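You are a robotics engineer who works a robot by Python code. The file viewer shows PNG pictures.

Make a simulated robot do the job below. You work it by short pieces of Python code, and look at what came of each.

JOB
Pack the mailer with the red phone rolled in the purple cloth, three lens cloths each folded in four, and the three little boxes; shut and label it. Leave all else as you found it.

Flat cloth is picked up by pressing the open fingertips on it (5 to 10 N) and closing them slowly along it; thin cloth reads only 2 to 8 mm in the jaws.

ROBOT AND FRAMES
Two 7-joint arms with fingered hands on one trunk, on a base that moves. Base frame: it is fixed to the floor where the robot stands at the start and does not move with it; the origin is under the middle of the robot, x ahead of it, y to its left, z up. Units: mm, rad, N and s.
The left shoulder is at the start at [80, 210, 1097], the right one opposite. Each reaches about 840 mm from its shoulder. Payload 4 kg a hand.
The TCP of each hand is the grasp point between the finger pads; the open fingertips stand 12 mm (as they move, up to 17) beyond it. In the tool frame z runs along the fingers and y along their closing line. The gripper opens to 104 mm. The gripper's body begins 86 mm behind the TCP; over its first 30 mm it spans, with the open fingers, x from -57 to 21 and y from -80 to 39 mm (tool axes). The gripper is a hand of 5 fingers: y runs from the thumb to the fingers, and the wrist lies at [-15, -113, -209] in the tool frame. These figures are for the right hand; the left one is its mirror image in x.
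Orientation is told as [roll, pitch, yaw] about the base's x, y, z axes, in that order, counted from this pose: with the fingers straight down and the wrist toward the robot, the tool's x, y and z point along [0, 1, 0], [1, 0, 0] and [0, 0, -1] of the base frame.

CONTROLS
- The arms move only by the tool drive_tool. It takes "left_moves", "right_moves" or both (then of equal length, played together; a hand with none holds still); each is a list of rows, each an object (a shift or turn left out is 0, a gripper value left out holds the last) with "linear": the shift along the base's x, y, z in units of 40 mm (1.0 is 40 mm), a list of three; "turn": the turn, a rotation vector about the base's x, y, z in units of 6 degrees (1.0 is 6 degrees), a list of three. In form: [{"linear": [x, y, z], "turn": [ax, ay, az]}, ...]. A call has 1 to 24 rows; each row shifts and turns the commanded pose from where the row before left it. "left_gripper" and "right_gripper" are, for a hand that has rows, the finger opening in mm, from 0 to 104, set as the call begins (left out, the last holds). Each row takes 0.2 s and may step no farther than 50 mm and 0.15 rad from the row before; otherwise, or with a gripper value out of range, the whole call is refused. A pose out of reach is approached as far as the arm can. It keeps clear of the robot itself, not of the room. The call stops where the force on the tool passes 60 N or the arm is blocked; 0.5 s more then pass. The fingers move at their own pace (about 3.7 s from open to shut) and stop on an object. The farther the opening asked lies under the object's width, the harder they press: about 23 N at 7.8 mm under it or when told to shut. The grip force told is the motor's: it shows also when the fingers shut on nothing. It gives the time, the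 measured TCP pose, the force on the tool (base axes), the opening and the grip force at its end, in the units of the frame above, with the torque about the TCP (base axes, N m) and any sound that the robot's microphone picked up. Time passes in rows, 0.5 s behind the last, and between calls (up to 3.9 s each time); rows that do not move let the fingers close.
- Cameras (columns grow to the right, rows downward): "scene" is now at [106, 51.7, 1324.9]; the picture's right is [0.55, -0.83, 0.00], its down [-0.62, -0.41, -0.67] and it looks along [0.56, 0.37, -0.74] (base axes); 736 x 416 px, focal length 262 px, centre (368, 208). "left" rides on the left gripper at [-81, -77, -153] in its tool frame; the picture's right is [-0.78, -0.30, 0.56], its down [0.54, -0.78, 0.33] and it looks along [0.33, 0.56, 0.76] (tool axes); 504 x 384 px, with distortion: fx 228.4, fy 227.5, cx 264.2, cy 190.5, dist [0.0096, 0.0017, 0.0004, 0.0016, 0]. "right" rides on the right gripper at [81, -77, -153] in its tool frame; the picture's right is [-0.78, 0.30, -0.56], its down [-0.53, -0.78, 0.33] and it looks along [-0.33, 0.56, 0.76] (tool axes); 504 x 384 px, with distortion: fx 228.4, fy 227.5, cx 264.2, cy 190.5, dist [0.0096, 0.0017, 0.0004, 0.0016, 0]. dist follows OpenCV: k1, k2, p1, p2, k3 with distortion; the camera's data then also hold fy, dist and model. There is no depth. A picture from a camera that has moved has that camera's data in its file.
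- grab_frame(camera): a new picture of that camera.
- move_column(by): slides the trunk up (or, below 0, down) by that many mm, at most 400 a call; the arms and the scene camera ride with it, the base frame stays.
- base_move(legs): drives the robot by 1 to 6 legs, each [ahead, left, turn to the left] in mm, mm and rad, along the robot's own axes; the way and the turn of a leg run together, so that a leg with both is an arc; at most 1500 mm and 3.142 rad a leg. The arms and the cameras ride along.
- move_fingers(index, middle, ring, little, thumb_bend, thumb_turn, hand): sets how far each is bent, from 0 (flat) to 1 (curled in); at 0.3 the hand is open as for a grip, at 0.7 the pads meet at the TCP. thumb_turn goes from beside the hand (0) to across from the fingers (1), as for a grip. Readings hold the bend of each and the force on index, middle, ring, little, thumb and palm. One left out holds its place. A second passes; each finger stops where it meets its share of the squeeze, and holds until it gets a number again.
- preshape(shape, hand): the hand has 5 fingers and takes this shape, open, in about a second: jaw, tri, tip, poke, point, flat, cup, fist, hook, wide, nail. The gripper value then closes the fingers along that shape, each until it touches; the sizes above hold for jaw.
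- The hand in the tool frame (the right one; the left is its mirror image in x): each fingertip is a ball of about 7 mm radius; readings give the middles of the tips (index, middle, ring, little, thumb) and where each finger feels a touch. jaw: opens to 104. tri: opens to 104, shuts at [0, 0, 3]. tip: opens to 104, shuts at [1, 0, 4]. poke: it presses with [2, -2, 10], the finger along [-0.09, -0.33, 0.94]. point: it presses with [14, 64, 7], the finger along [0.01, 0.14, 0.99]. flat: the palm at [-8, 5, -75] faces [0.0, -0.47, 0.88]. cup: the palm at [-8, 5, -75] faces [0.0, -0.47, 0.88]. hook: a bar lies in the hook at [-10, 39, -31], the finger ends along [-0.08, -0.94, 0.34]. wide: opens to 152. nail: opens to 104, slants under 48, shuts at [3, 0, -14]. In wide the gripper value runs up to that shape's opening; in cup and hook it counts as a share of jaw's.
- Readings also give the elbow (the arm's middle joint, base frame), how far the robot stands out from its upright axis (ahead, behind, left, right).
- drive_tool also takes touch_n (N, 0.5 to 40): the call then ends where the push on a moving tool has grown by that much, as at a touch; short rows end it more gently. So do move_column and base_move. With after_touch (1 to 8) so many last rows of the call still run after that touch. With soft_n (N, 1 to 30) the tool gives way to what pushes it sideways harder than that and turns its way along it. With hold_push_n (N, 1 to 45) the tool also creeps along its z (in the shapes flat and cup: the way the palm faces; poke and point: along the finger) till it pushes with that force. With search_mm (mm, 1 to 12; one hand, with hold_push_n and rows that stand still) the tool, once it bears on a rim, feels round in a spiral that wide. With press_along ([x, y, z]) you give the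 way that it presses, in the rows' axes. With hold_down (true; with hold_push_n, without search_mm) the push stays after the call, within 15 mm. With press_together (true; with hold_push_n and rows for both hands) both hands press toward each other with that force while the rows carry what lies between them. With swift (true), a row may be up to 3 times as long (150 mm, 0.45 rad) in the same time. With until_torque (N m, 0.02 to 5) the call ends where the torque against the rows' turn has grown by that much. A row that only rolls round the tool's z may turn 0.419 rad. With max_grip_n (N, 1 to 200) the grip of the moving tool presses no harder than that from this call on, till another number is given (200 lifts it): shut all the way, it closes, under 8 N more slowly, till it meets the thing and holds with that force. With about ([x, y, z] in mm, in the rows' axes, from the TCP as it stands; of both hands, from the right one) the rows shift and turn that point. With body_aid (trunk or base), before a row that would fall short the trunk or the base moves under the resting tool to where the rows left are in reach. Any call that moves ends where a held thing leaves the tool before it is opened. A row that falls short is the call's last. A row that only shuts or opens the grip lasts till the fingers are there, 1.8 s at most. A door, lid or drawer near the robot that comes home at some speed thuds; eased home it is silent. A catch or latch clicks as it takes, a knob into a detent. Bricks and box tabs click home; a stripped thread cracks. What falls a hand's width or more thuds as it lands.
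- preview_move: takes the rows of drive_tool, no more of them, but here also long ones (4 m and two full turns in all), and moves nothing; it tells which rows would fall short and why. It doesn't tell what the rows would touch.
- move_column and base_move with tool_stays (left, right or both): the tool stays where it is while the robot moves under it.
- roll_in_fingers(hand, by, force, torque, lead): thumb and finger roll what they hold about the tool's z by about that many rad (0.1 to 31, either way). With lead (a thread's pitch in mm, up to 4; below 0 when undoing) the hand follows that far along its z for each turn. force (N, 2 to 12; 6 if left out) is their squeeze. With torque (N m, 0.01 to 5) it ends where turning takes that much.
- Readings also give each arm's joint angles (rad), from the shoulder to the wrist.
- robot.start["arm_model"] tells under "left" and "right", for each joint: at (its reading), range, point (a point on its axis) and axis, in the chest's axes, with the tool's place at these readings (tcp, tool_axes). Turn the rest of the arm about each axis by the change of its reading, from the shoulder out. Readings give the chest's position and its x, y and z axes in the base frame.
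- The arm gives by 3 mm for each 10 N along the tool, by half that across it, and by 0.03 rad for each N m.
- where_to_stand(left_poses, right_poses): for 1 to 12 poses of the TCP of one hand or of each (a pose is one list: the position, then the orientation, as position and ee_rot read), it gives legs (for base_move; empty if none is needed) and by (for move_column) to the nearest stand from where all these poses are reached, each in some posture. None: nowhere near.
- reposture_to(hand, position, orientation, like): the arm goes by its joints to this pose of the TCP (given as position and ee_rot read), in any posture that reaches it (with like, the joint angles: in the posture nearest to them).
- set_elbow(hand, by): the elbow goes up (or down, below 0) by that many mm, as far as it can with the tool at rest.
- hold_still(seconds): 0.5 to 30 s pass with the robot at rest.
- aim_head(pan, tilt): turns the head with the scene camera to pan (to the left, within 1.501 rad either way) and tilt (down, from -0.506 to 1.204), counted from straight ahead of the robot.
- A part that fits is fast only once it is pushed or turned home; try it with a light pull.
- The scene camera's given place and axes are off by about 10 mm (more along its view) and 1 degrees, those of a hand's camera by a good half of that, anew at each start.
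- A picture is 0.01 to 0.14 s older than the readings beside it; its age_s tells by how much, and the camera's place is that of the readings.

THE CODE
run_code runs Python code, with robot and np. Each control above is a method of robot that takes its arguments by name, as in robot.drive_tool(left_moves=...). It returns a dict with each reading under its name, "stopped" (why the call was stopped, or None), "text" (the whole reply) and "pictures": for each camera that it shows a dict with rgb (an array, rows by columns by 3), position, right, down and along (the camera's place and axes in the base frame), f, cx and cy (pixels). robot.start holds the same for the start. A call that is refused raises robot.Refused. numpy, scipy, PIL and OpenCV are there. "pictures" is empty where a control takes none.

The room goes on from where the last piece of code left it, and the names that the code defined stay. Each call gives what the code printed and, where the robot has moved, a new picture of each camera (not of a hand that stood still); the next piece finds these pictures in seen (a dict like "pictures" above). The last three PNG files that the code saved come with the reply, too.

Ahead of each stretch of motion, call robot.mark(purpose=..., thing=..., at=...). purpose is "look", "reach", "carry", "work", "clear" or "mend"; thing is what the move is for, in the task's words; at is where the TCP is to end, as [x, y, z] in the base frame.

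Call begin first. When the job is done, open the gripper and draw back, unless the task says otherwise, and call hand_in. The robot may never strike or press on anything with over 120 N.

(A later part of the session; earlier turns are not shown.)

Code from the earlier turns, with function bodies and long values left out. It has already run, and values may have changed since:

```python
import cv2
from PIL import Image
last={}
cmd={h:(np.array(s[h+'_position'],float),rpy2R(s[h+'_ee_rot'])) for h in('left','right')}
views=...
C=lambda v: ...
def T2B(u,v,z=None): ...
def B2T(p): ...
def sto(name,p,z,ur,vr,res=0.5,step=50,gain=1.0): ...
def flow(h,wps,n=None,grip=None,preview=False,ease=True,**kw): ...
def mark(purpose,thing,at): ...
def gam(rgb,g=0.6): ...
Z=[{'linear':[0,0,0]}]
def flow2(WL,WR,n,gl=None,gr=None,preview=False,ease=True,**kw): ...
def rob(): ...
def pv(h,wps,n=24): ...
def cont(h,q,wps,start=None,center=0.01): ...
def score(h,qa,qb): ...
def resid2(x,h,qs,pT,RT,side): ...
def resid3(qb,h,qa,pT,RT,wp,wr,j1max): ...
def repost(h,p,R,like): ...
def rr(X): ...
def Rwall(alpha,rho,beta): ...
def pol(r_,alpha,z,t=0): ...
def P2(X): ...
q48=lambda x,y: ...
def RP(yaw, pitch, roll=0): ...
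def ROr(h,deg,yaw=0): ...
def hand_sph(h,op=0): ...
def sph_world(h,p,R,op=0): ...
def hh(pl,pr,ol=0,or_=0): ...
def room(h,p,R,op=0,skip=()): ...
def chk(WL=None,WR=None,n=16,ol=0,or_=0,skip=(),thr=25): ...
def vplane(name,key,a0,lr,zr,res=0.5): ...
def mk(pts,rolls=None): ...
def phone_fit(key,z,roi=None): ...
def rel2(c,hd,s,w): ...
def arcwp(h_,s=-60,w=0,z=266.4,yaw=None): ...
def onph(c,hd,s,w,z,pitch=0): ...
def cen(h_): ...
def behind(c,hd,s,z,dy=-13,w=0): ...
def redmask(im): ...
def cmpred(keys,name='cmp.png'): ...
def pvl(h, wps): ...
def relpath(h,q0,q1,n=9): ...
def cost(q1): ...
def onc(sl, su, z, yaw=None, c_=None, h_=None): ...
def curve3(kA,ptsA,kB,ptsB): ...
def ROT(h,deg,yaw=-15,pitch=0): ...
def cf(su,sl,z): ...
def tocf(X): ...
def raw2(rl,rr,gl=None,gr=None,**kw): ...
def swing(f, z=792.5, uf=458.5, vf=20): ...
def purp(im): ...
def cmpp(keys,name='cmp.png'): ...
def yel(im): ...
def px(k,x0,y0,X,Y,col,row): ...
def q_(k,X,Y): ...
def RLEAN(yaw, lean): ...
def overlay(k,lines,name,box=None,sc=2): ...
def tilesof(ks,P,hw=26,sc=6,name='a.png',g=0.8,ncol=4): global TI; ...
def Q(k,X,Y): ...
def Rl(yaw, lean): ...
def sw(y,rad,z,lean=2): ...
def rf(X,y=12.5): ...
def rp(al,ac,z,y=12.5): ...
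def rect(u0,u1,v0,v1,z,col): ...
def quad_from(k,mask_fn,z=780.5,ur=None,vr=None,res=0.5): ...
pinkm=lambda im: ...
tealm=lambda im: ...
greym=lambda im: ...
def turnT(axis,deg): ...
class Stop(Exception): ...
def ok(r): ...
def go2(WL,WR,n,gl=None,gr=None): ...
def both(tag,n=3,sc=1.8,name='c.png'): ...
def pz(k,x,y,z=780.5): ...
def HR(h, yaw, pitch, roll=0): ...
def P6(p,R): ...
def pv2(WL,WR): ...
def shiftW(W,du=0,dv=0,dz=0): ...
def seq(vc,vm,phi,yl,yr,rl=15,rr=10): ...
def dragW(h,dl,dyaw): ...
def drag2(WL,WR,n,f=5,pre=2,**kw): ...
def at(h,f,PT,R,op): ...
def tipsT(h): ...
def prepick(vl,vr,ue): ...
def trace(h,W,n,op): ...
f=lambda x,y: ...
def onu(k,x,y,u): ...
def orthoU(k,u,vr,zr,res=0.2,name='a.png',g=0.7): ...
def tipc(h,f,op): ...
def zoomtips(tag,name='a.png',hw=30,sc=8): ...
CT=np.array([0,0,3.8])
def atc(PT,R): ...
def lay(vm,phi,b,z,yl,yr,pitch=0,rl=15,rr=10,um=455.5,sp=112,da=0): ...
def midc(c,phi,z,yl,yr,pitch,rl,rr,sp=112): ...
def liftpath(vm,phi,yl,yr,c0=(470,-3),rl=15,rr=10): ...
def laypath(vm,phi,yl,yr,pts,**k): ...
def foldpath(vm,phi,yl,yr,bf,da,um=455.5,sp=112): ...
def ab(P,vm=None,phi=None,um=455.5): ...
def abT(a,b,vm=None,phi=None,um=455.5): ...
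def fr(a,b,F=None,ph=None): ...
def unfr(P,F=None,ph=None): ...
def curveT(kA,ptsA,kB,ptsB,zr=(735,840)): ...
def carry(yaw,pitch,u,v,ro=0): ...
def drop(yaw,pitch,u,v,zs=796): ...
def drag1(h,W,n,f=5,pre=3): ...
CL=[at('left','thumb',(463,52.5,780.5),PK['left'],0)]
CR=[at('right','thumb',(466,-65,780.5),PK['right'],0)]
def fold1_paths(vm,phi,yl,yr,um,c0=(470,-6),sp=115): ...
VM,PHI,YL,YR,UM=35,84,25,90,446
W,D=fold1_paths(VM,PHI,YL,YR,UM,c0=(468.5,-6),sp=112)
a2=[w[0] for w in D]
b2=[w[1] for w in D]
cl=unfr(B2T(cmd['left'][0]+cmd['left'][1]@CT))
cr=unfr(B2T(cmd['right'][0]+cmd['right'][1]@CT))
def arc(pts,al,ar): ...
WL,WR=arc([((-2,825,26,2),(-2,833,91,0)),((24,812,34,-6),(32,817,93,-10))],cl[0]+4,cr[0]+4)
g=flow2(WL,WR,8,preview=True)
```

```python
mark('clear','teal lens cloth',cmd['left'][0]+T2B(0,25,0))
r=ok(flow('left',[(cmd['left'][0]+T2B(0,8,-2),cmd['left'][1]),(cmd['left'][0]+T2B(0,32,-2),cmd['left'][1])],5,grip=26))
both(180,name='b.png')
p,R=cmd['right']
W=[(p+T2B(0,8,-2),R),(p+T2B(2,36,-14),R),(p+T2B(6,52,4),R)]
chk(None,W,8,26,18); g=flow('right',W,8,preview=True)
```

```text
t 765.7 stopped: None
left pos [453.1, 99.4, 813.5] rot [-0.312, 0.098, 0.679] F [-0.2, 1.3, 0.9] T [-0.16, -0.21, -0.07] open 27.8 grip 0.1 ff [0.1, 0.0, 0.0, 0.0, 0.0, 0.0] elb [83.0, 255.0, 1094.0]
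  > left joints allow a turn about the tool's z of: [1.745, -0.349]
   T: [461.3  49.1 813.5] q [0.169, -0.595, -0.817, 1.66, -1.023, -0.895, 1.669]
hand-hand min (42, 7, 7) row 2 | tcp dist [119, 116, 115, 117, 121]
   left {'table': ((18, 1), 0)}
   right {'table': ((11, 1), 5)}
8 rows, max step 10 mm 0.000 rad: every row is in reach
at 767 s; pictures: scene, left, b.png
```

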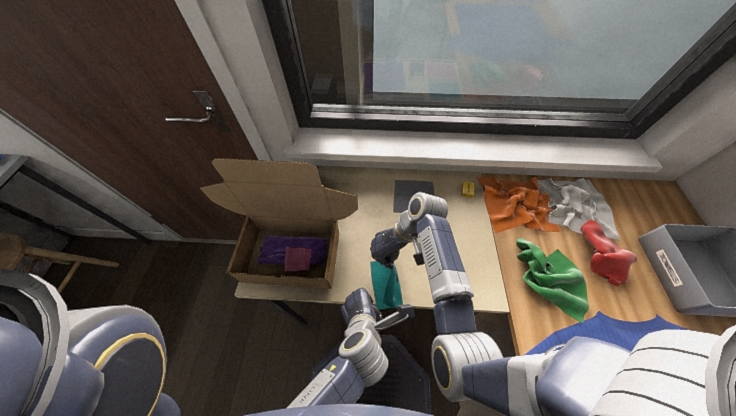

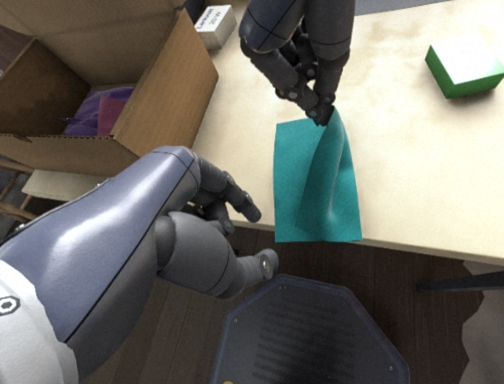

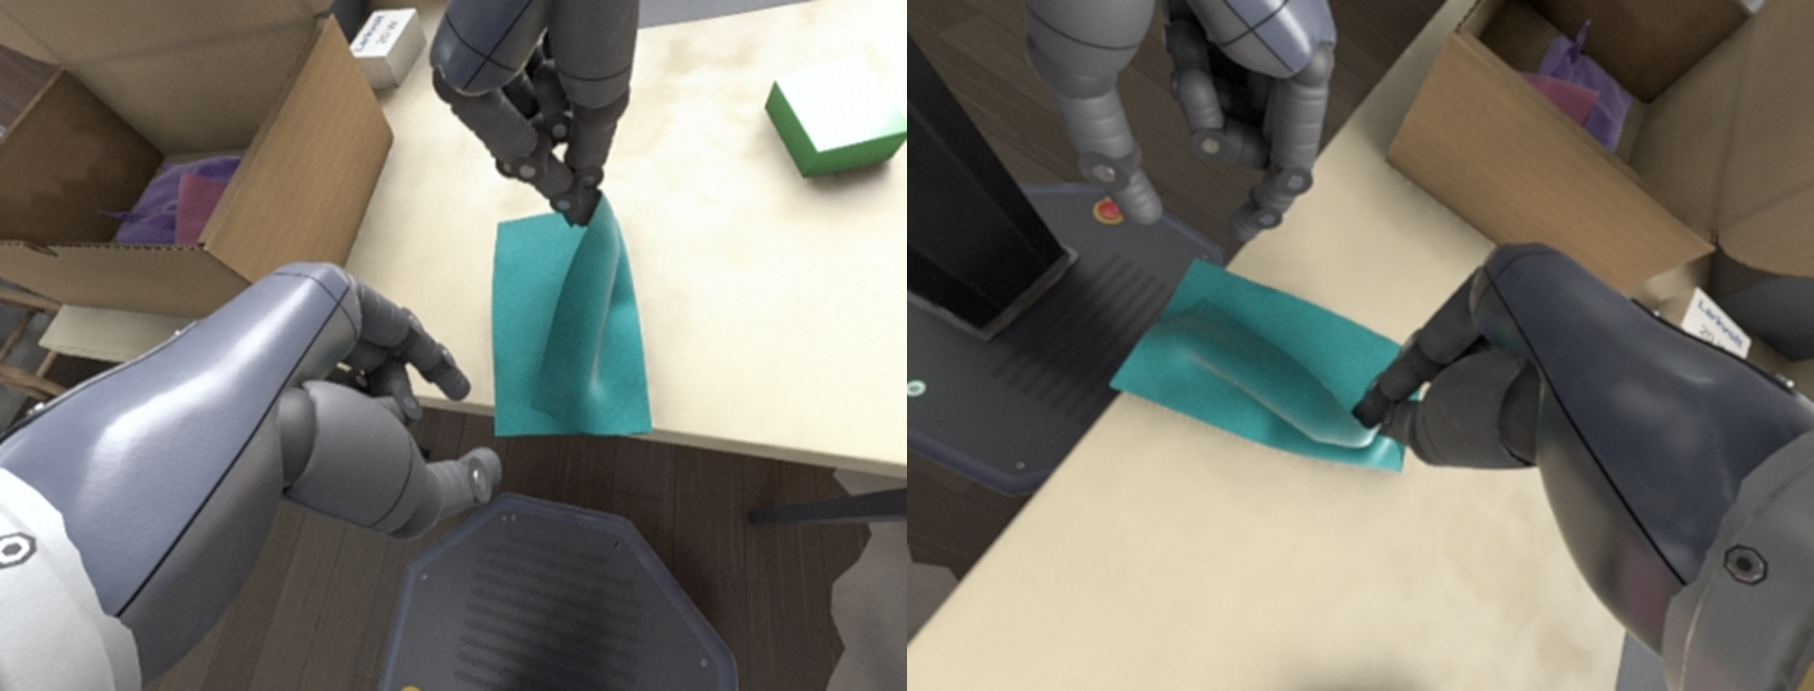

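```python
import inspect
both(181)
print(B2T(last['left_position']),B2T(last['right_position']), last['right_opening'] if 'right_opening' in last else [k for k in last.keys()])
print(tipsT('left'),tipsT('right'))
Image.fromarray(cv2.resize(gam(views['S181'][1]['rgb'],0.8),None,fx=2,fy=2,interpolation=cv2.INTER_CUBIC)).save('s.png')
sto('o.png',C('S181'),781,(440,720),(-170,170),res=0.4,step=20)
```

```text
[461.3  49.1 813.5] [576.4  13.5 818.9] 0.0
(array([478.4,  58.3, 807.7]), array([443.5,  36.8, 812.7])) (array([573.4,   7.5, 820. ]), array([585.2,  14.3, 816.4]))
at 772 s; pictures: c.png, s.png, o.png
```

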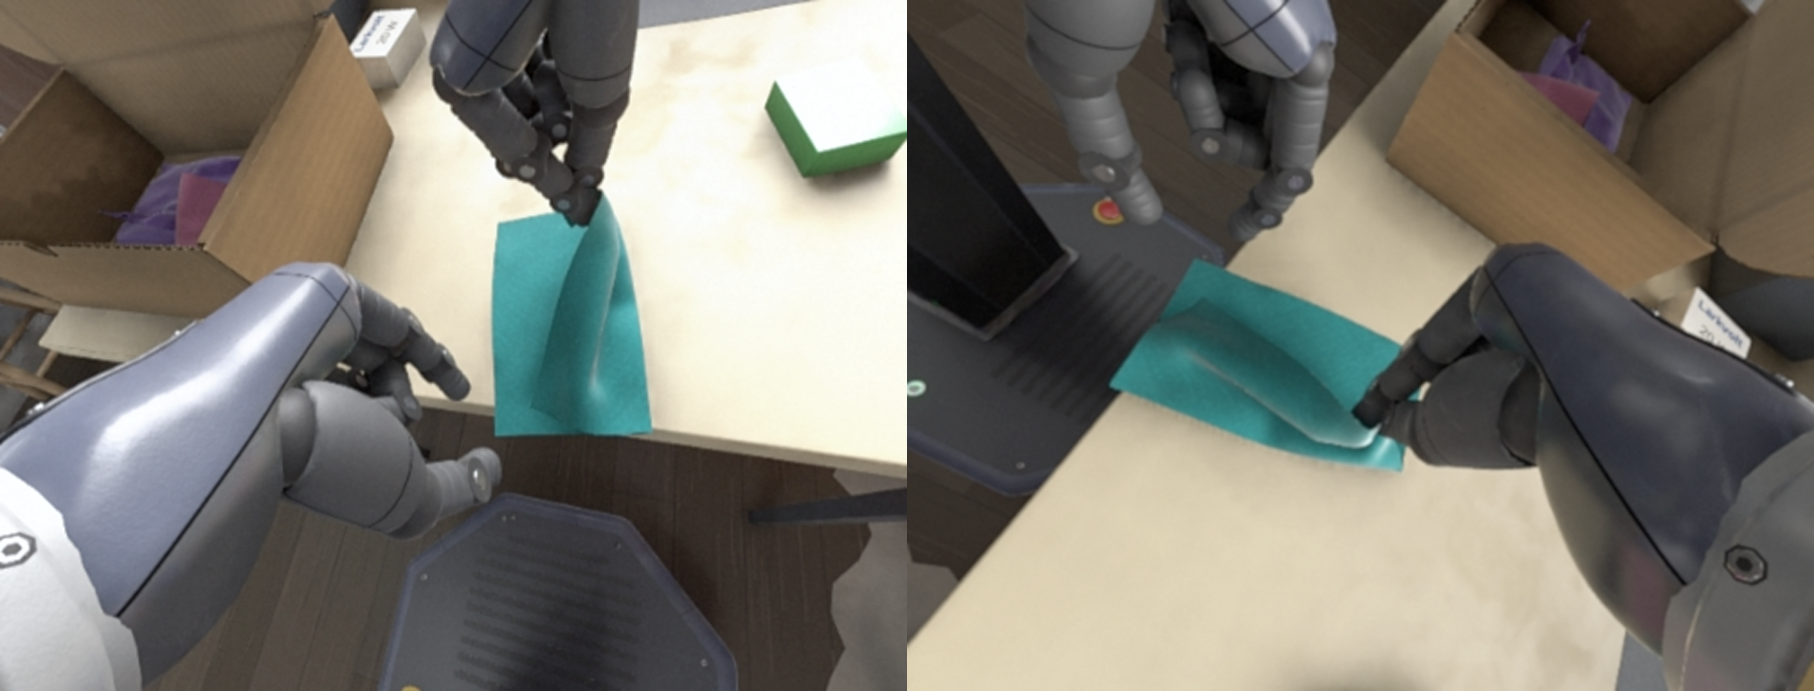

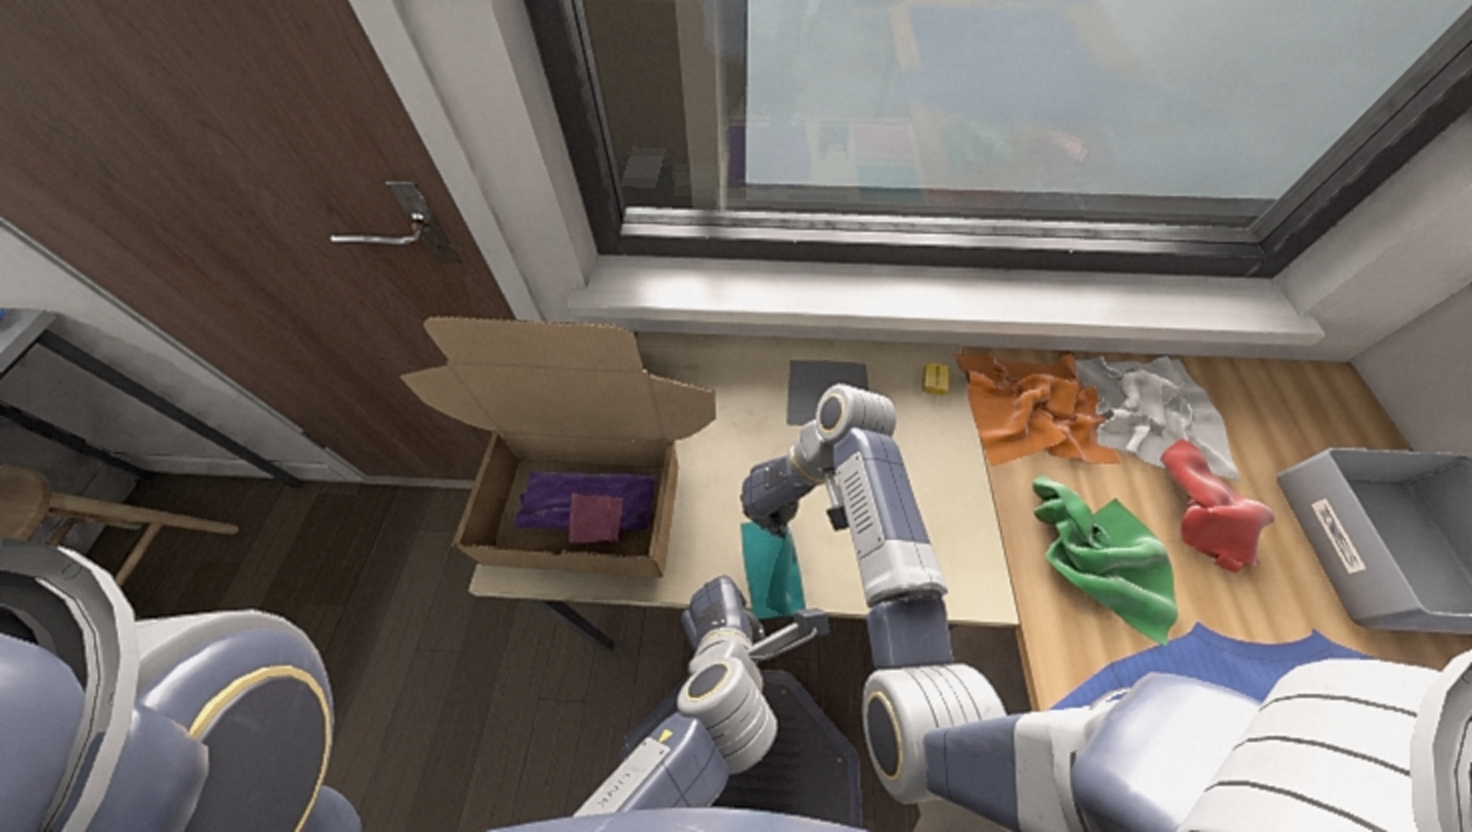

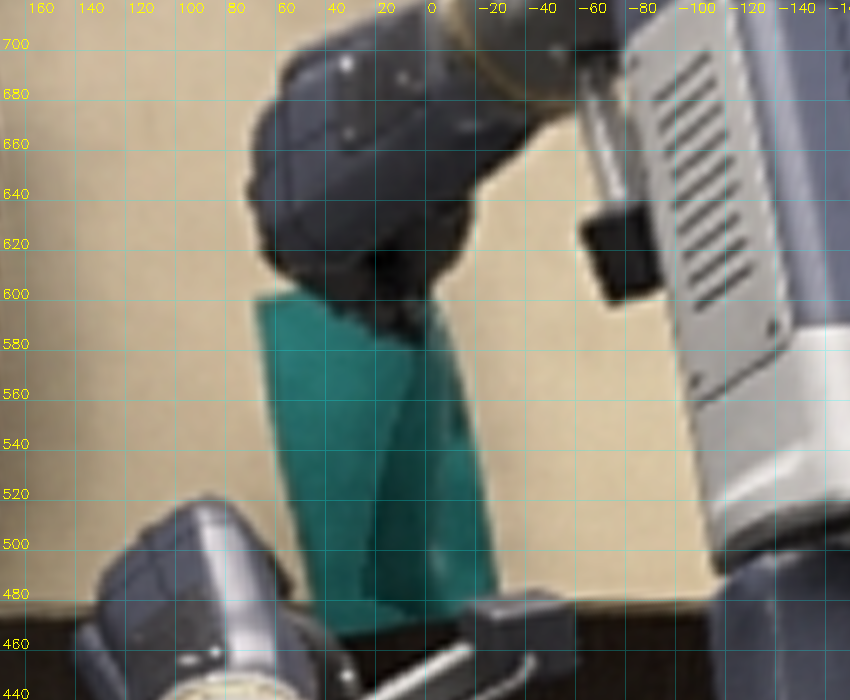

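```python
p,R=cmd['right']
mark('work','teal lens cloth',p+T2B(6,52,4))
r=ok(flow('right',[(p+T2B(0,8,-2),R),(p+T2B(2,36,-14),R),(p+T2B(6,52,4),R)],8,grip=18))
both(182)
print(tipsT('right'))
```

```text
t 773.8 stopped: None
right pos [571.7, 129.7, 822.9] rot [0.175, 0.171, 1.766] F [1.7, 0.4, -0.1] T [-0.16, 0.31, 0.22] open 19.9 grip 0.0 ff [0.1, 0.1, 0.1, 0.1, 0.0, 0.0] elb [357.0, -48.0, 1049.0]
  > right joints allow a turn about the tool's z of: [2.269, -1.222]
   T: [582.5  66.2 822.9] q [-0.777, 0.368, 0.541, 1.168, 0.311, -1.541, -1.328]
(array([580.4,  81.2, 815.7]), array([582.9,  48.8, 822.7]))
at 774 s; pictures: scene, right, c.png
```

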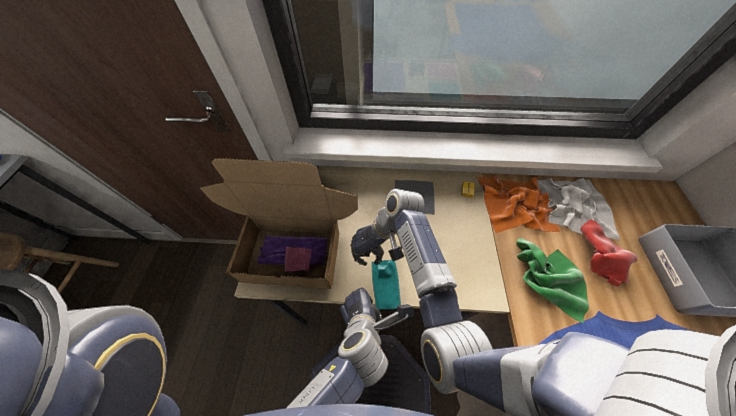

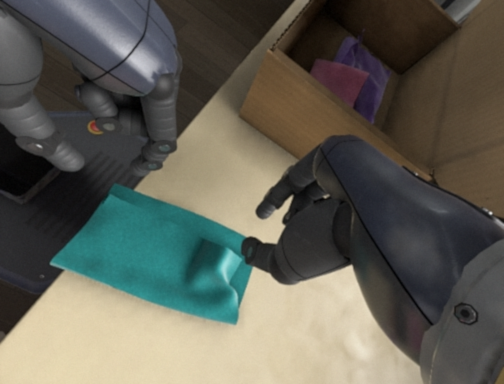

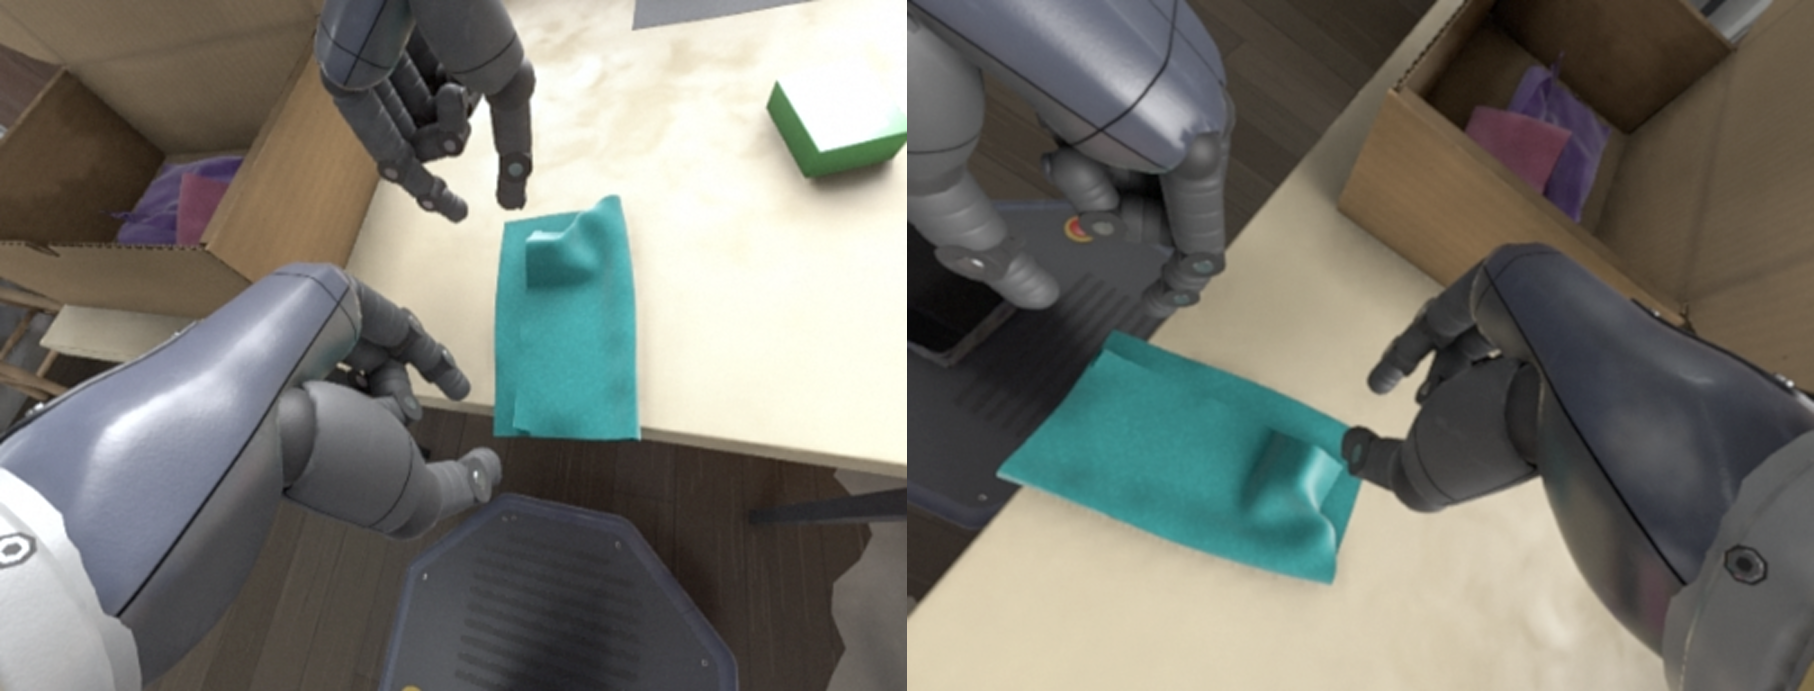

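```python
both(183,n=4)
a=views['L183'][1]['rgb'][90:260,250:390]; b=views['R183'][1]['rgb'][170:340,30:290]
Image.fromarray(np.hstack([cv2.resize(gam(a,0.8),None,fx=4.5,fy=4.5,interpolation=cv2.INTER_CUBIC),cv2.resize(gam(b,0.8),None,fx=4.5,fy=4.5,interpolation=cv2.INTER_CUBIC)])).save('z.png')
sto('o.png',C('L183'),782,(440,640),(-60,100),res=0.25,step=20)
sto('o2.png',C('R183'),782,(440,640),(-60,100),res=0.25,step=20)
im=np.hstack([np.array(Image.open('o.png')),np.array(Image.open('o2.png'))]); Image.fromarray(im).save('o3.png')
import os; os.remove('o.png'); os.remove('o2.png')
```

```text
at 774 s; pictures: c.png, z.png, o3.png
```

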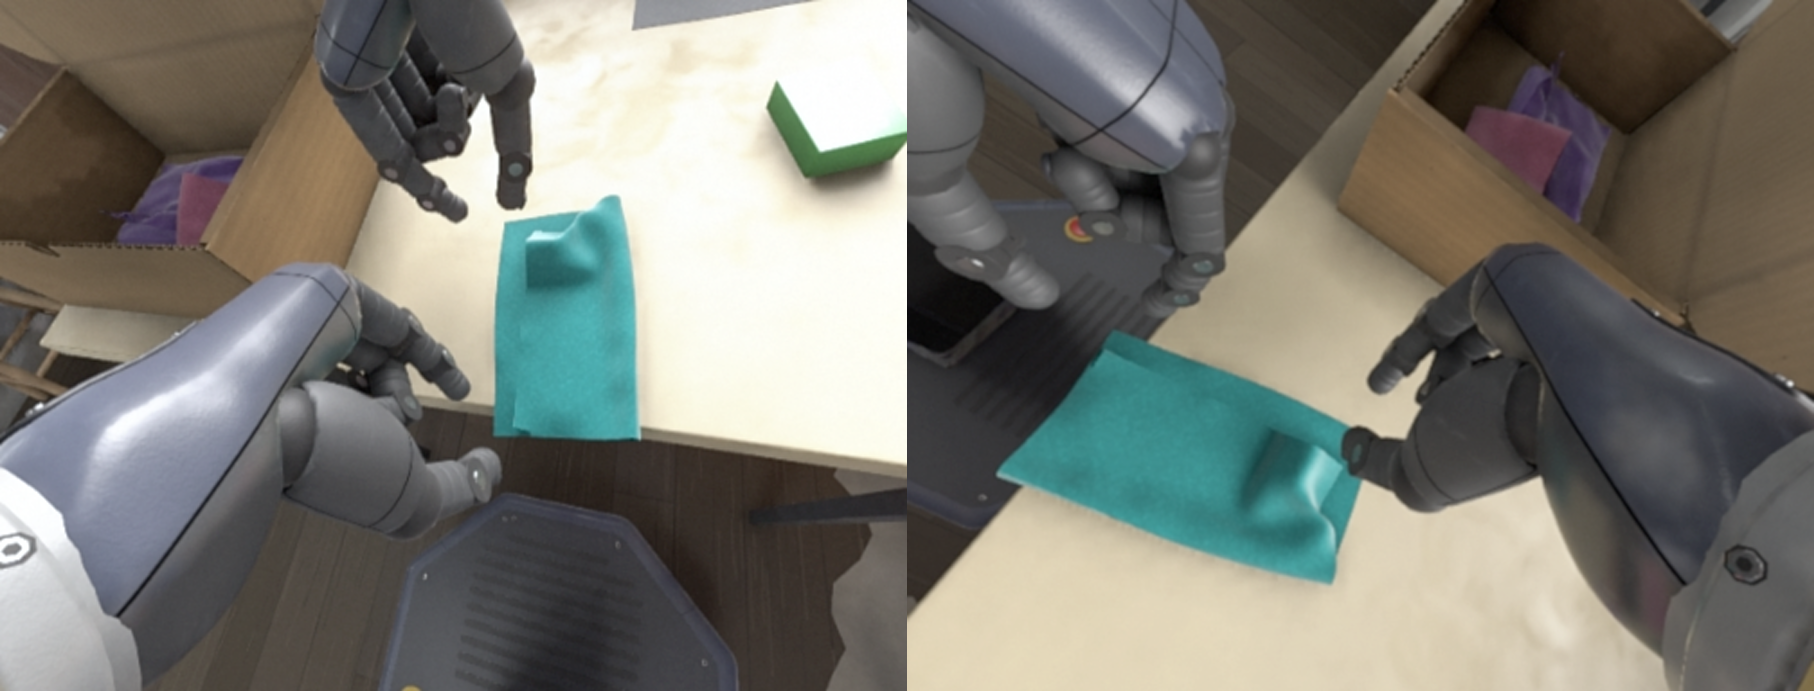

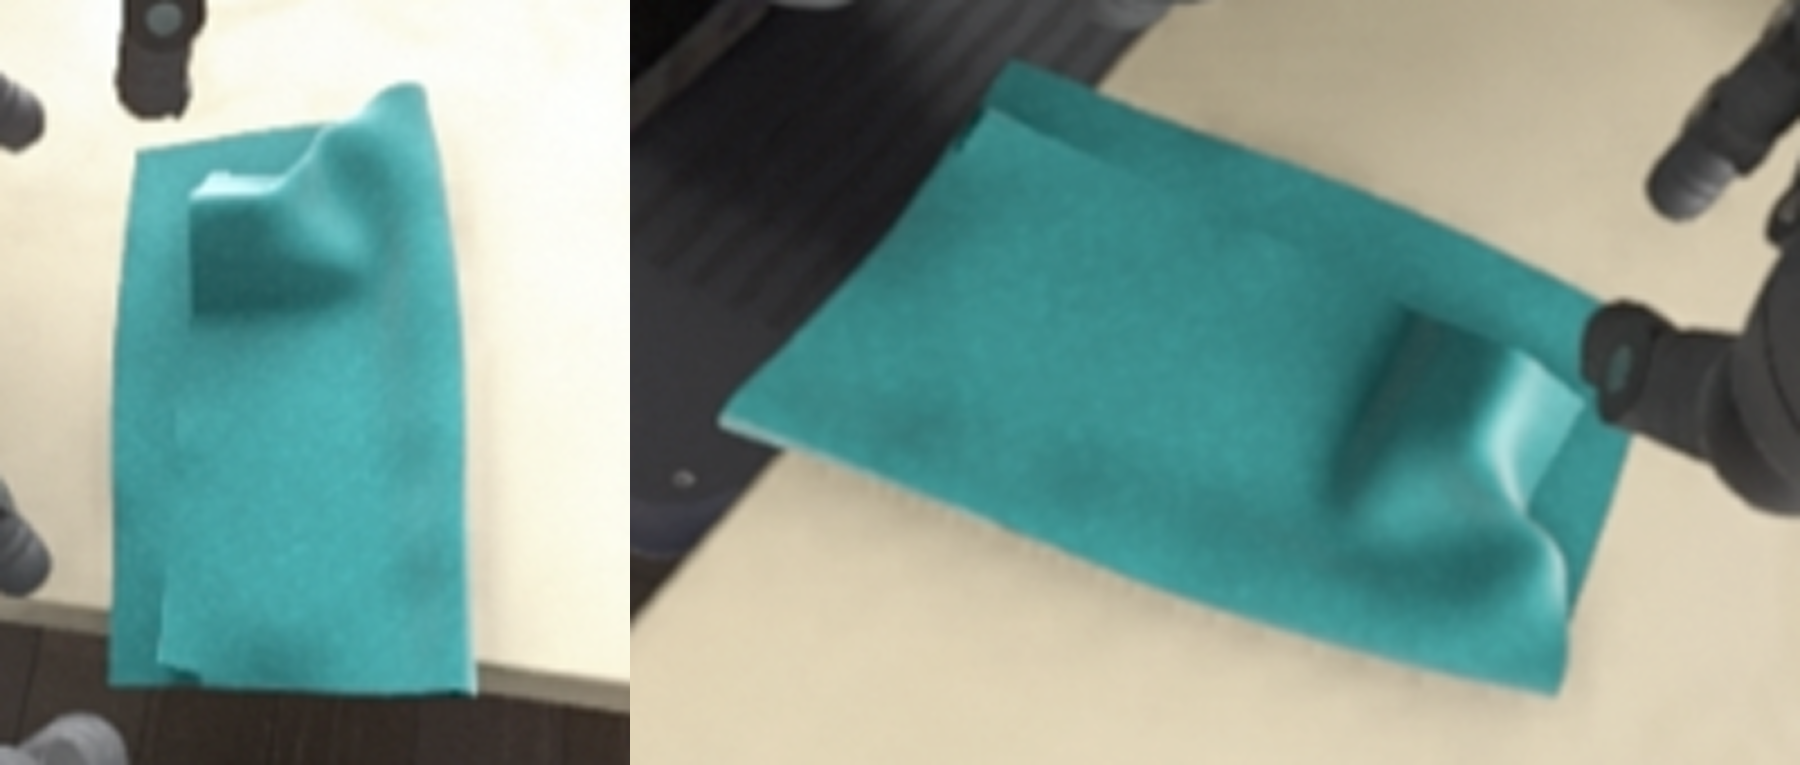

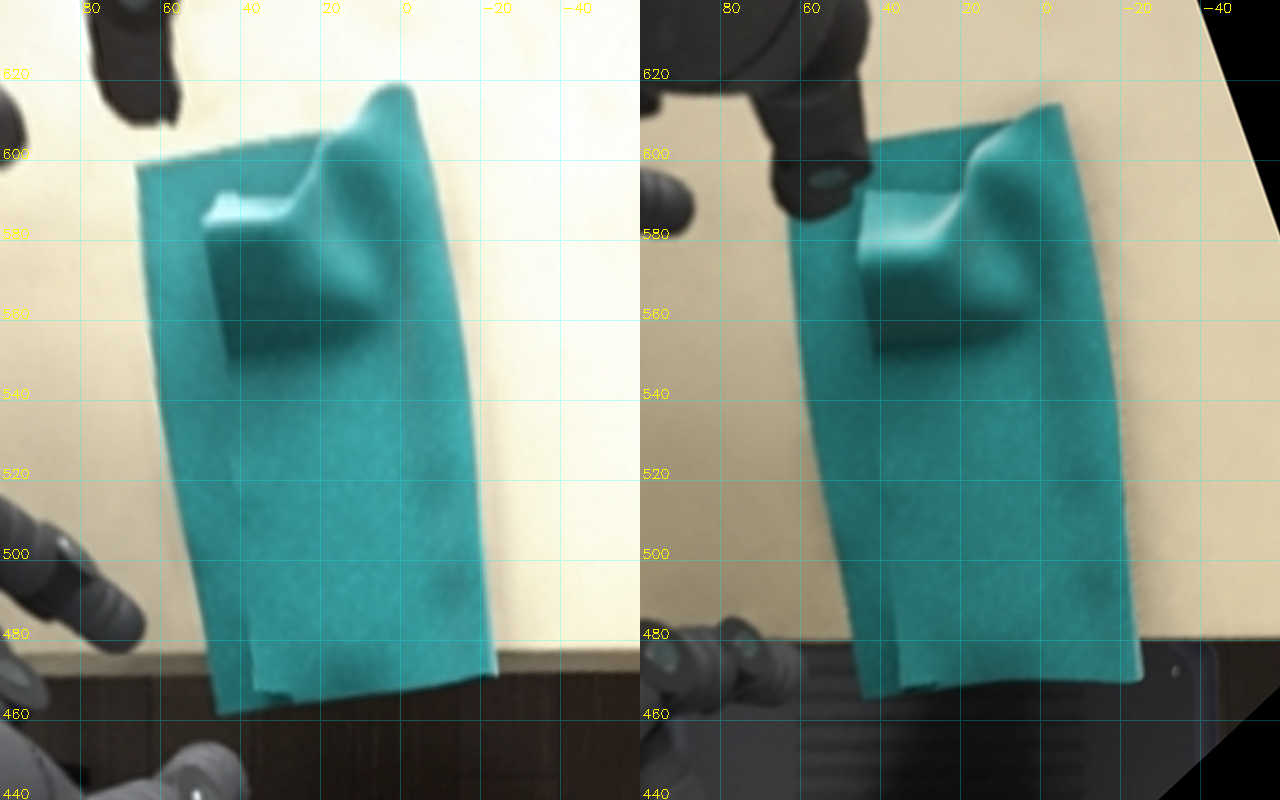

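```python
Rs=HR('right',66,-10,12); op=20
W=[at('right','index',(560,48,818),HR('right',80,-10,11),op),at('right','index',(540,22,803),Rs,op),at('right','index',(546,22,791),Rs,op)]
W2=[at('right','index',(575,37,790),Rs,op),at('right','index',(600,54,790),Rs,op),at('right','index',(608,58,804),Rs,op)]
print(pv('right',W+W2))
chk(None,W+W2,16,28,20)
for w in W+W2: print(B2T(w[0]),B2T(w[0]+w[1]@tipc('right','thumb',op)))
```

```text
every row is in reach
hand-hand min (-7, 25, 25) row 9 | tcp dist [121, 113, 104, 96, 88, 87, 109, 134, 142]
   left {'table': ((17, 1), 0)}
   right {'table': ((0, 1), 12)}
[559.4  31.5 824.6] [555.8  13.9 824.3]
[535.6   6.1 809.6] [527.7 -10.1 809.3]
[541.6   6.1 797.6] [533.7 -10.1 797.3]
[570.6  21.1 796.6] [562.7   4.9 796.3]
[595.6  38.1 796.6] [587.7  21.9 796.3]
[603.6  42.1 810.6] [595.7  25.9 810.3]
at 774 s; pictures: scene
```

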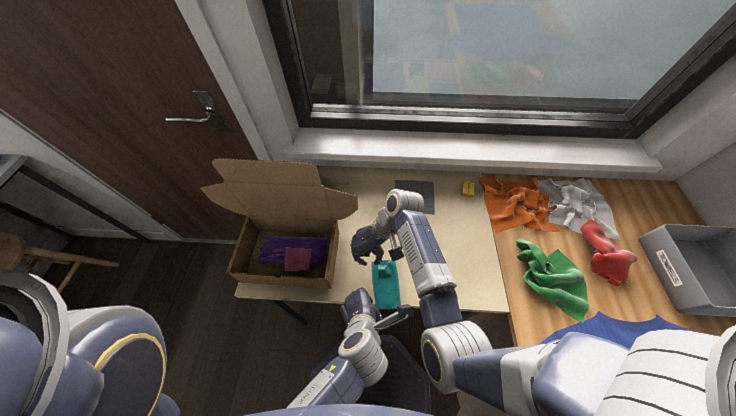

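```python
Rl=HR('left',2,42)
WLw=[at('left','thumb',(432,34,800),HR('left',22,12,11),38),at('left','thumb',(425,22,765),Rl,46)]
print(pv('left',WLw))
chk(WLw,W,10,46,20)
sv=dict(cmd); cmd['left']=WLw[-1]; cmd['right']=W[-1]; chk(None,W2,8,46,20); cmd.update(sv)
print(B2T(WLw[-1][0]),B2T(WLw[-1][0]+Rl@tipc('left','index',46)))
```

```text
every row is in reach
hand-hand min (47, 0, 0) row 7 | tcp dist [121, 115, 109, 102, 94, 98]
   left {'table': ((16, 2), 0)}
   right {'table': ((1, 1), 10)}
hand-hand min (54, 0, 4) row 0 | tcp dist [98, 113, 133, 153, 161]
   left {'table': ((19, 0), 0)}
   right {'table': ((0, 1), 2)}
[445.4  23.2 788.1] [470.6  23.1 805.4]
at 774 s; pictures: scene
```

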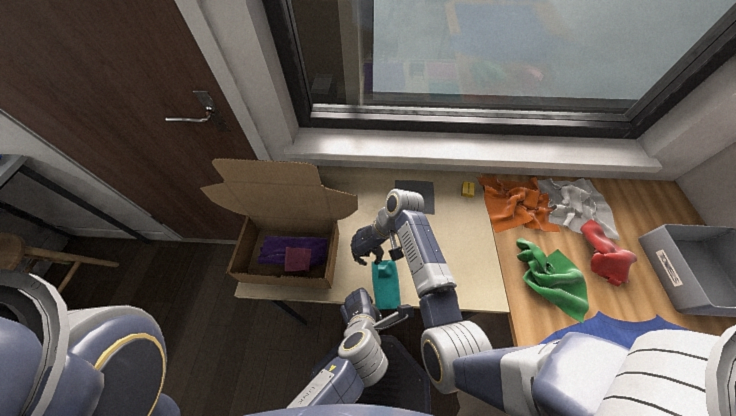

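```python
mark('work','teal lens cloth',W2[-1][0])
r=ok(flow2(WLw,W,10,gl=46,gr=20))
print(tipsT('right'))
r=ok(flow('right',W2,8))
both(184)
sto('o.png',C('L184'),782,(440,640),(-60,100),res=0.25,step=20)
sto('o2.png',C('R184'),782,(440,640),(-60,100),res=0.25,step=20)
im=np.hstack([np.array(Image.open('o.png')),np.array(Image.open('o2.png'))]); Image.fromarray(im).save('o3.png')
os.remove('o.png'); os.remove('o2.png')
```

```text
t 776.4 stopped: None
left pos [439.9, 72.0, 788.0] rot [-0.007, -0.74, 0.152] F [1.5, -0.8, 2.0] T [0.1, 0.3, 0.14] open 45.8 grip 0.2 ff [0.0, 0.0, 0.0, 0.0, 0.1, 0.0] elb [153.0, 281.0, 1054.0]
right pos [538.7, 65.6, 796.2] rot [0.215, 0.178, 1.299] F [-1.2, 0.1, 1.1] T [-0.16, -0.07, 0.08] open 20.8 grip 0.1 ff [0.0, 0.0, 0.0, 0.0, 0.0, 0.0] elb [293.0, -127.0, 1034.0]
  > left joints allow a turn about the tool's z of: [1.92, -0.524]
  > right joints allow a turn about the tool's z of: [3.665, -2.269]
   left T: [445.1  23.3 788. ] q [0.159, -0.34, -1.316, 0.874, -1.937, -1.386, 2.295]
   right T: [542.6   6.1 796.2] q [-0.838, 0.026, 0.602, 1.417, 0.487, -1.326, -0.955]
(array([546.5,  21.6, 789.8]), array([535.1, -10.8, 795.7]))
t 778.6 stopped: None
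right pos [597.6, 108.2, 808.6] rot [0.208, 0.175, 1.298] F [-2.4, -0.8, -1.0] T [-0.06, -0.1, -0.02] open 19.8 grip 0.0 ff [0.1, 0.0, 0.0, 0.0, 0.0, 0.0] elb [342.0, -62.0, 1043.0]
  > right joints allow a turn about the tool's z of: [2.793, -1.222]
   T: [605.9  42.  808.6] q [-0.787, 0.297, 0.661, 1.213, 0.326, -1.365, -1.014]
at 779 s; pictures: scene, right, left, c.png, o3.png
```

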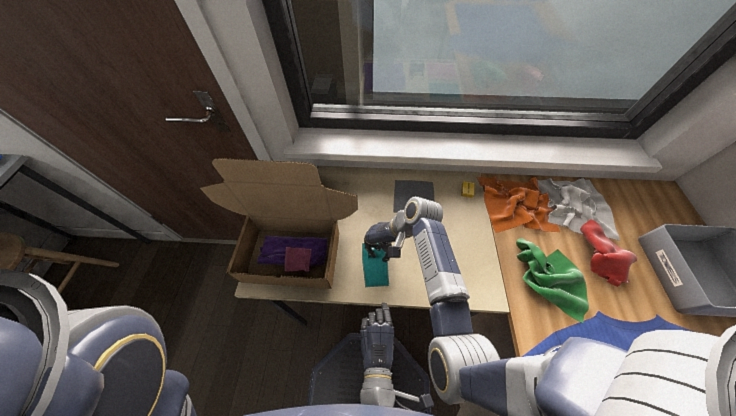

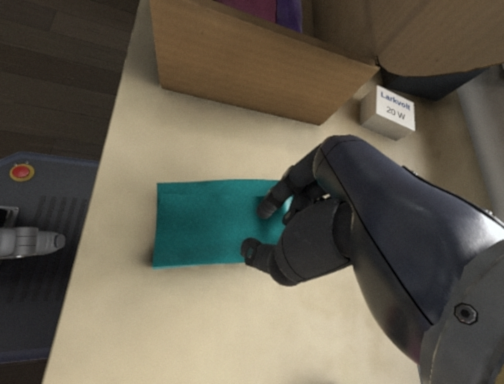

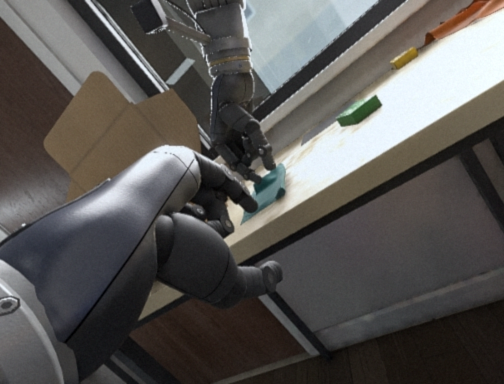

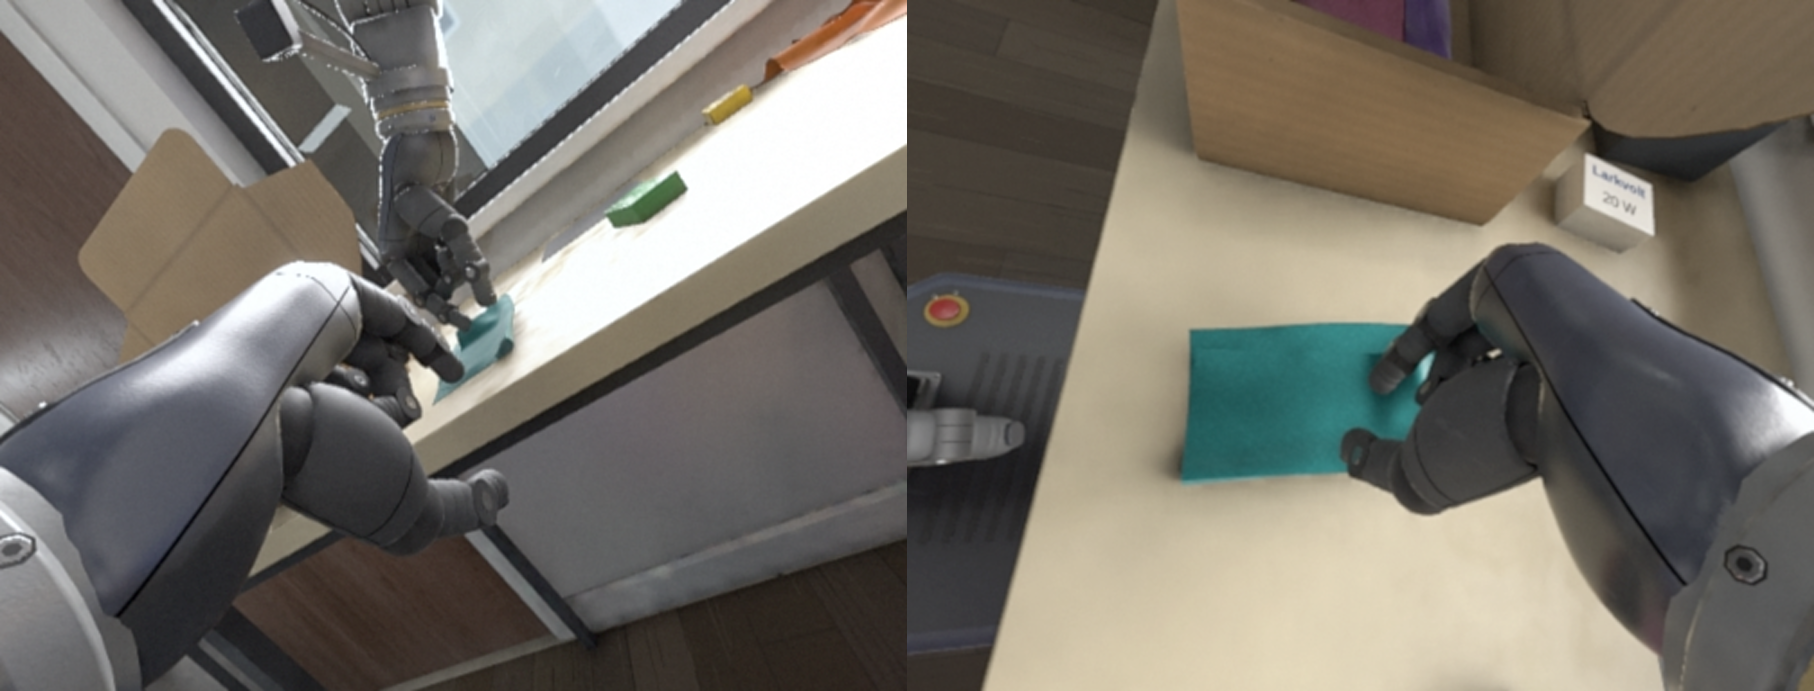

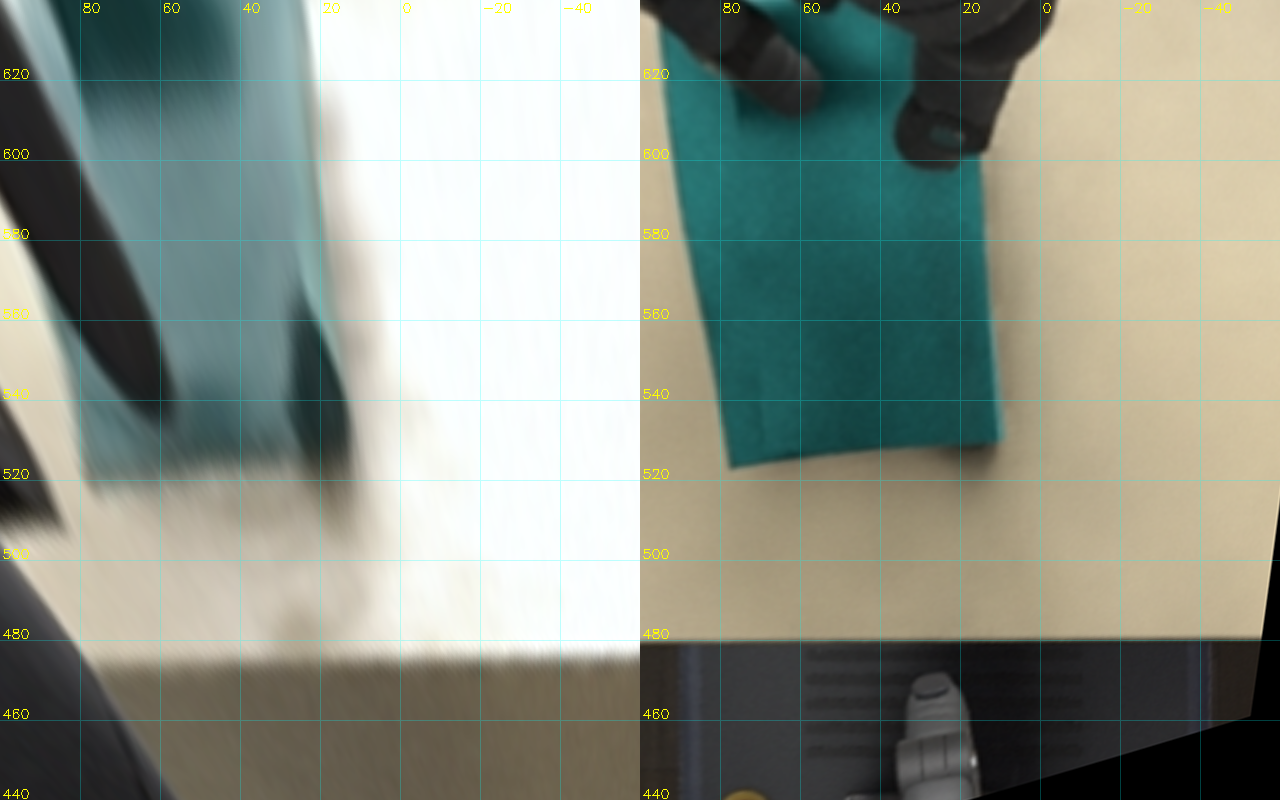

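```python
for op in (20,30,42): print(op,tipc('right','index',op),tipc('right','thumb',op))
Rs=HR('right',34,4,8); op=20
W=[at('right','index',(622,62,812),HR('right',52,-5,10),op),at('right','index',(641,69,806),HR('right',37,2,8),op),at('right','index',(647,72,790.6),Rs,op)]
for w in W: print(B2T(w[0]),B2T(w[0]+w[1]@tipc('right','thumb',op)))
w=W[-1]
print('open 42:',B2T(w[0]+w[1]@tipc('right','thumb',42)),B2T(w[0]+w[1]@tipc('right','index',42)))
print(pv('right',W)); chk(None,W,10,46,20)
sv=dict(cmd); cmd['right']=W[-1]; chk(None,[(w[0]+T2B(-66,0,0),w[1])],8,46,42); cmd.update(sv)
```

```text
20 [ 1.  17.3  4. ] [  0.5 -17.6   3.5]
30 [ 1.  22.3  4. ] [  0.5 -22.6   3.5]
42 [ 1.  28.3  4. ] [  0.5 -28.6   3.5]
[613.1  47.5 817.2] [601.5  34.  815.4]
[628.   57.3 809.2] [613.4  47.7 805.2]
[633.2  61.1 793.2] [618.2  52.3 788.6]
open 42: [609.1  46.3 787.9] [656.2  78.  791.4]
every row is in reach
hand-hand min (81, 13, 25) row 10 | tcp dist [161, 165, 171, 178, 186, 192]
   left {'table': ((19, 0), 0)}
   right {'table': ((1, 4), 10)}
hand-hand min (43, 8, 21) row 8 | tcp dist [192, 177, 158, 139, 128]
   left {'table': ((19, 0), 0)}
   right {'table': ((0, 4), 0)}
at 779 s; pictures: scene
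```

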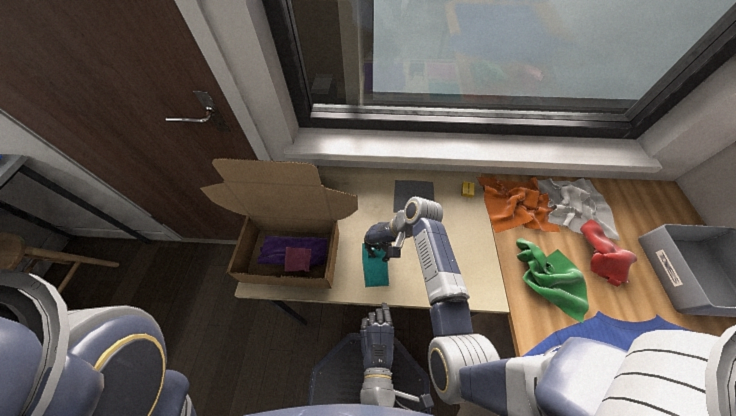

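```python
op=26; Rs=HR('right',34,4,8)
W=[at('right','index',(622,62,812),HR('right',52,-5,10),op),at('right','index',(641,69,806),HR('right',37,2,8),op),at('right','index',(647,72,790.8),Rs,op)]
mark('work','teal lens cloth',W[-1][0])
r=ok(flow('right',W,9,grip=op))
print(tipsT('right'))
both(185); zoomtips(185)
```

```text
t 780.9 stopped: None
right pos [622.2, 128.2, 793.7] rot [0.138, -0.065, 0.691] F [0.1, -3.2, 7.2] T [-0.11, 0.28, 0.23] open 25.9 grip 0.0 ff [0.1, 0.0, 0.1, 0.1, 0.0, 0.0] elb [292.0, -130.0, 1035.0]
  > right joints allow a turn about the tool's z of: [3.142, -2.269]
   T: [632.5  59.1 793.7] q [-1.005, 0.023, 0.614, 1.34, 0.346, -0.7, -0.339]
(array([648.7,  71.1, 791.1]), array([615.1,  47.5, 789.3]))
at 781 s; pictures: scene, right, c.png, a.png
```

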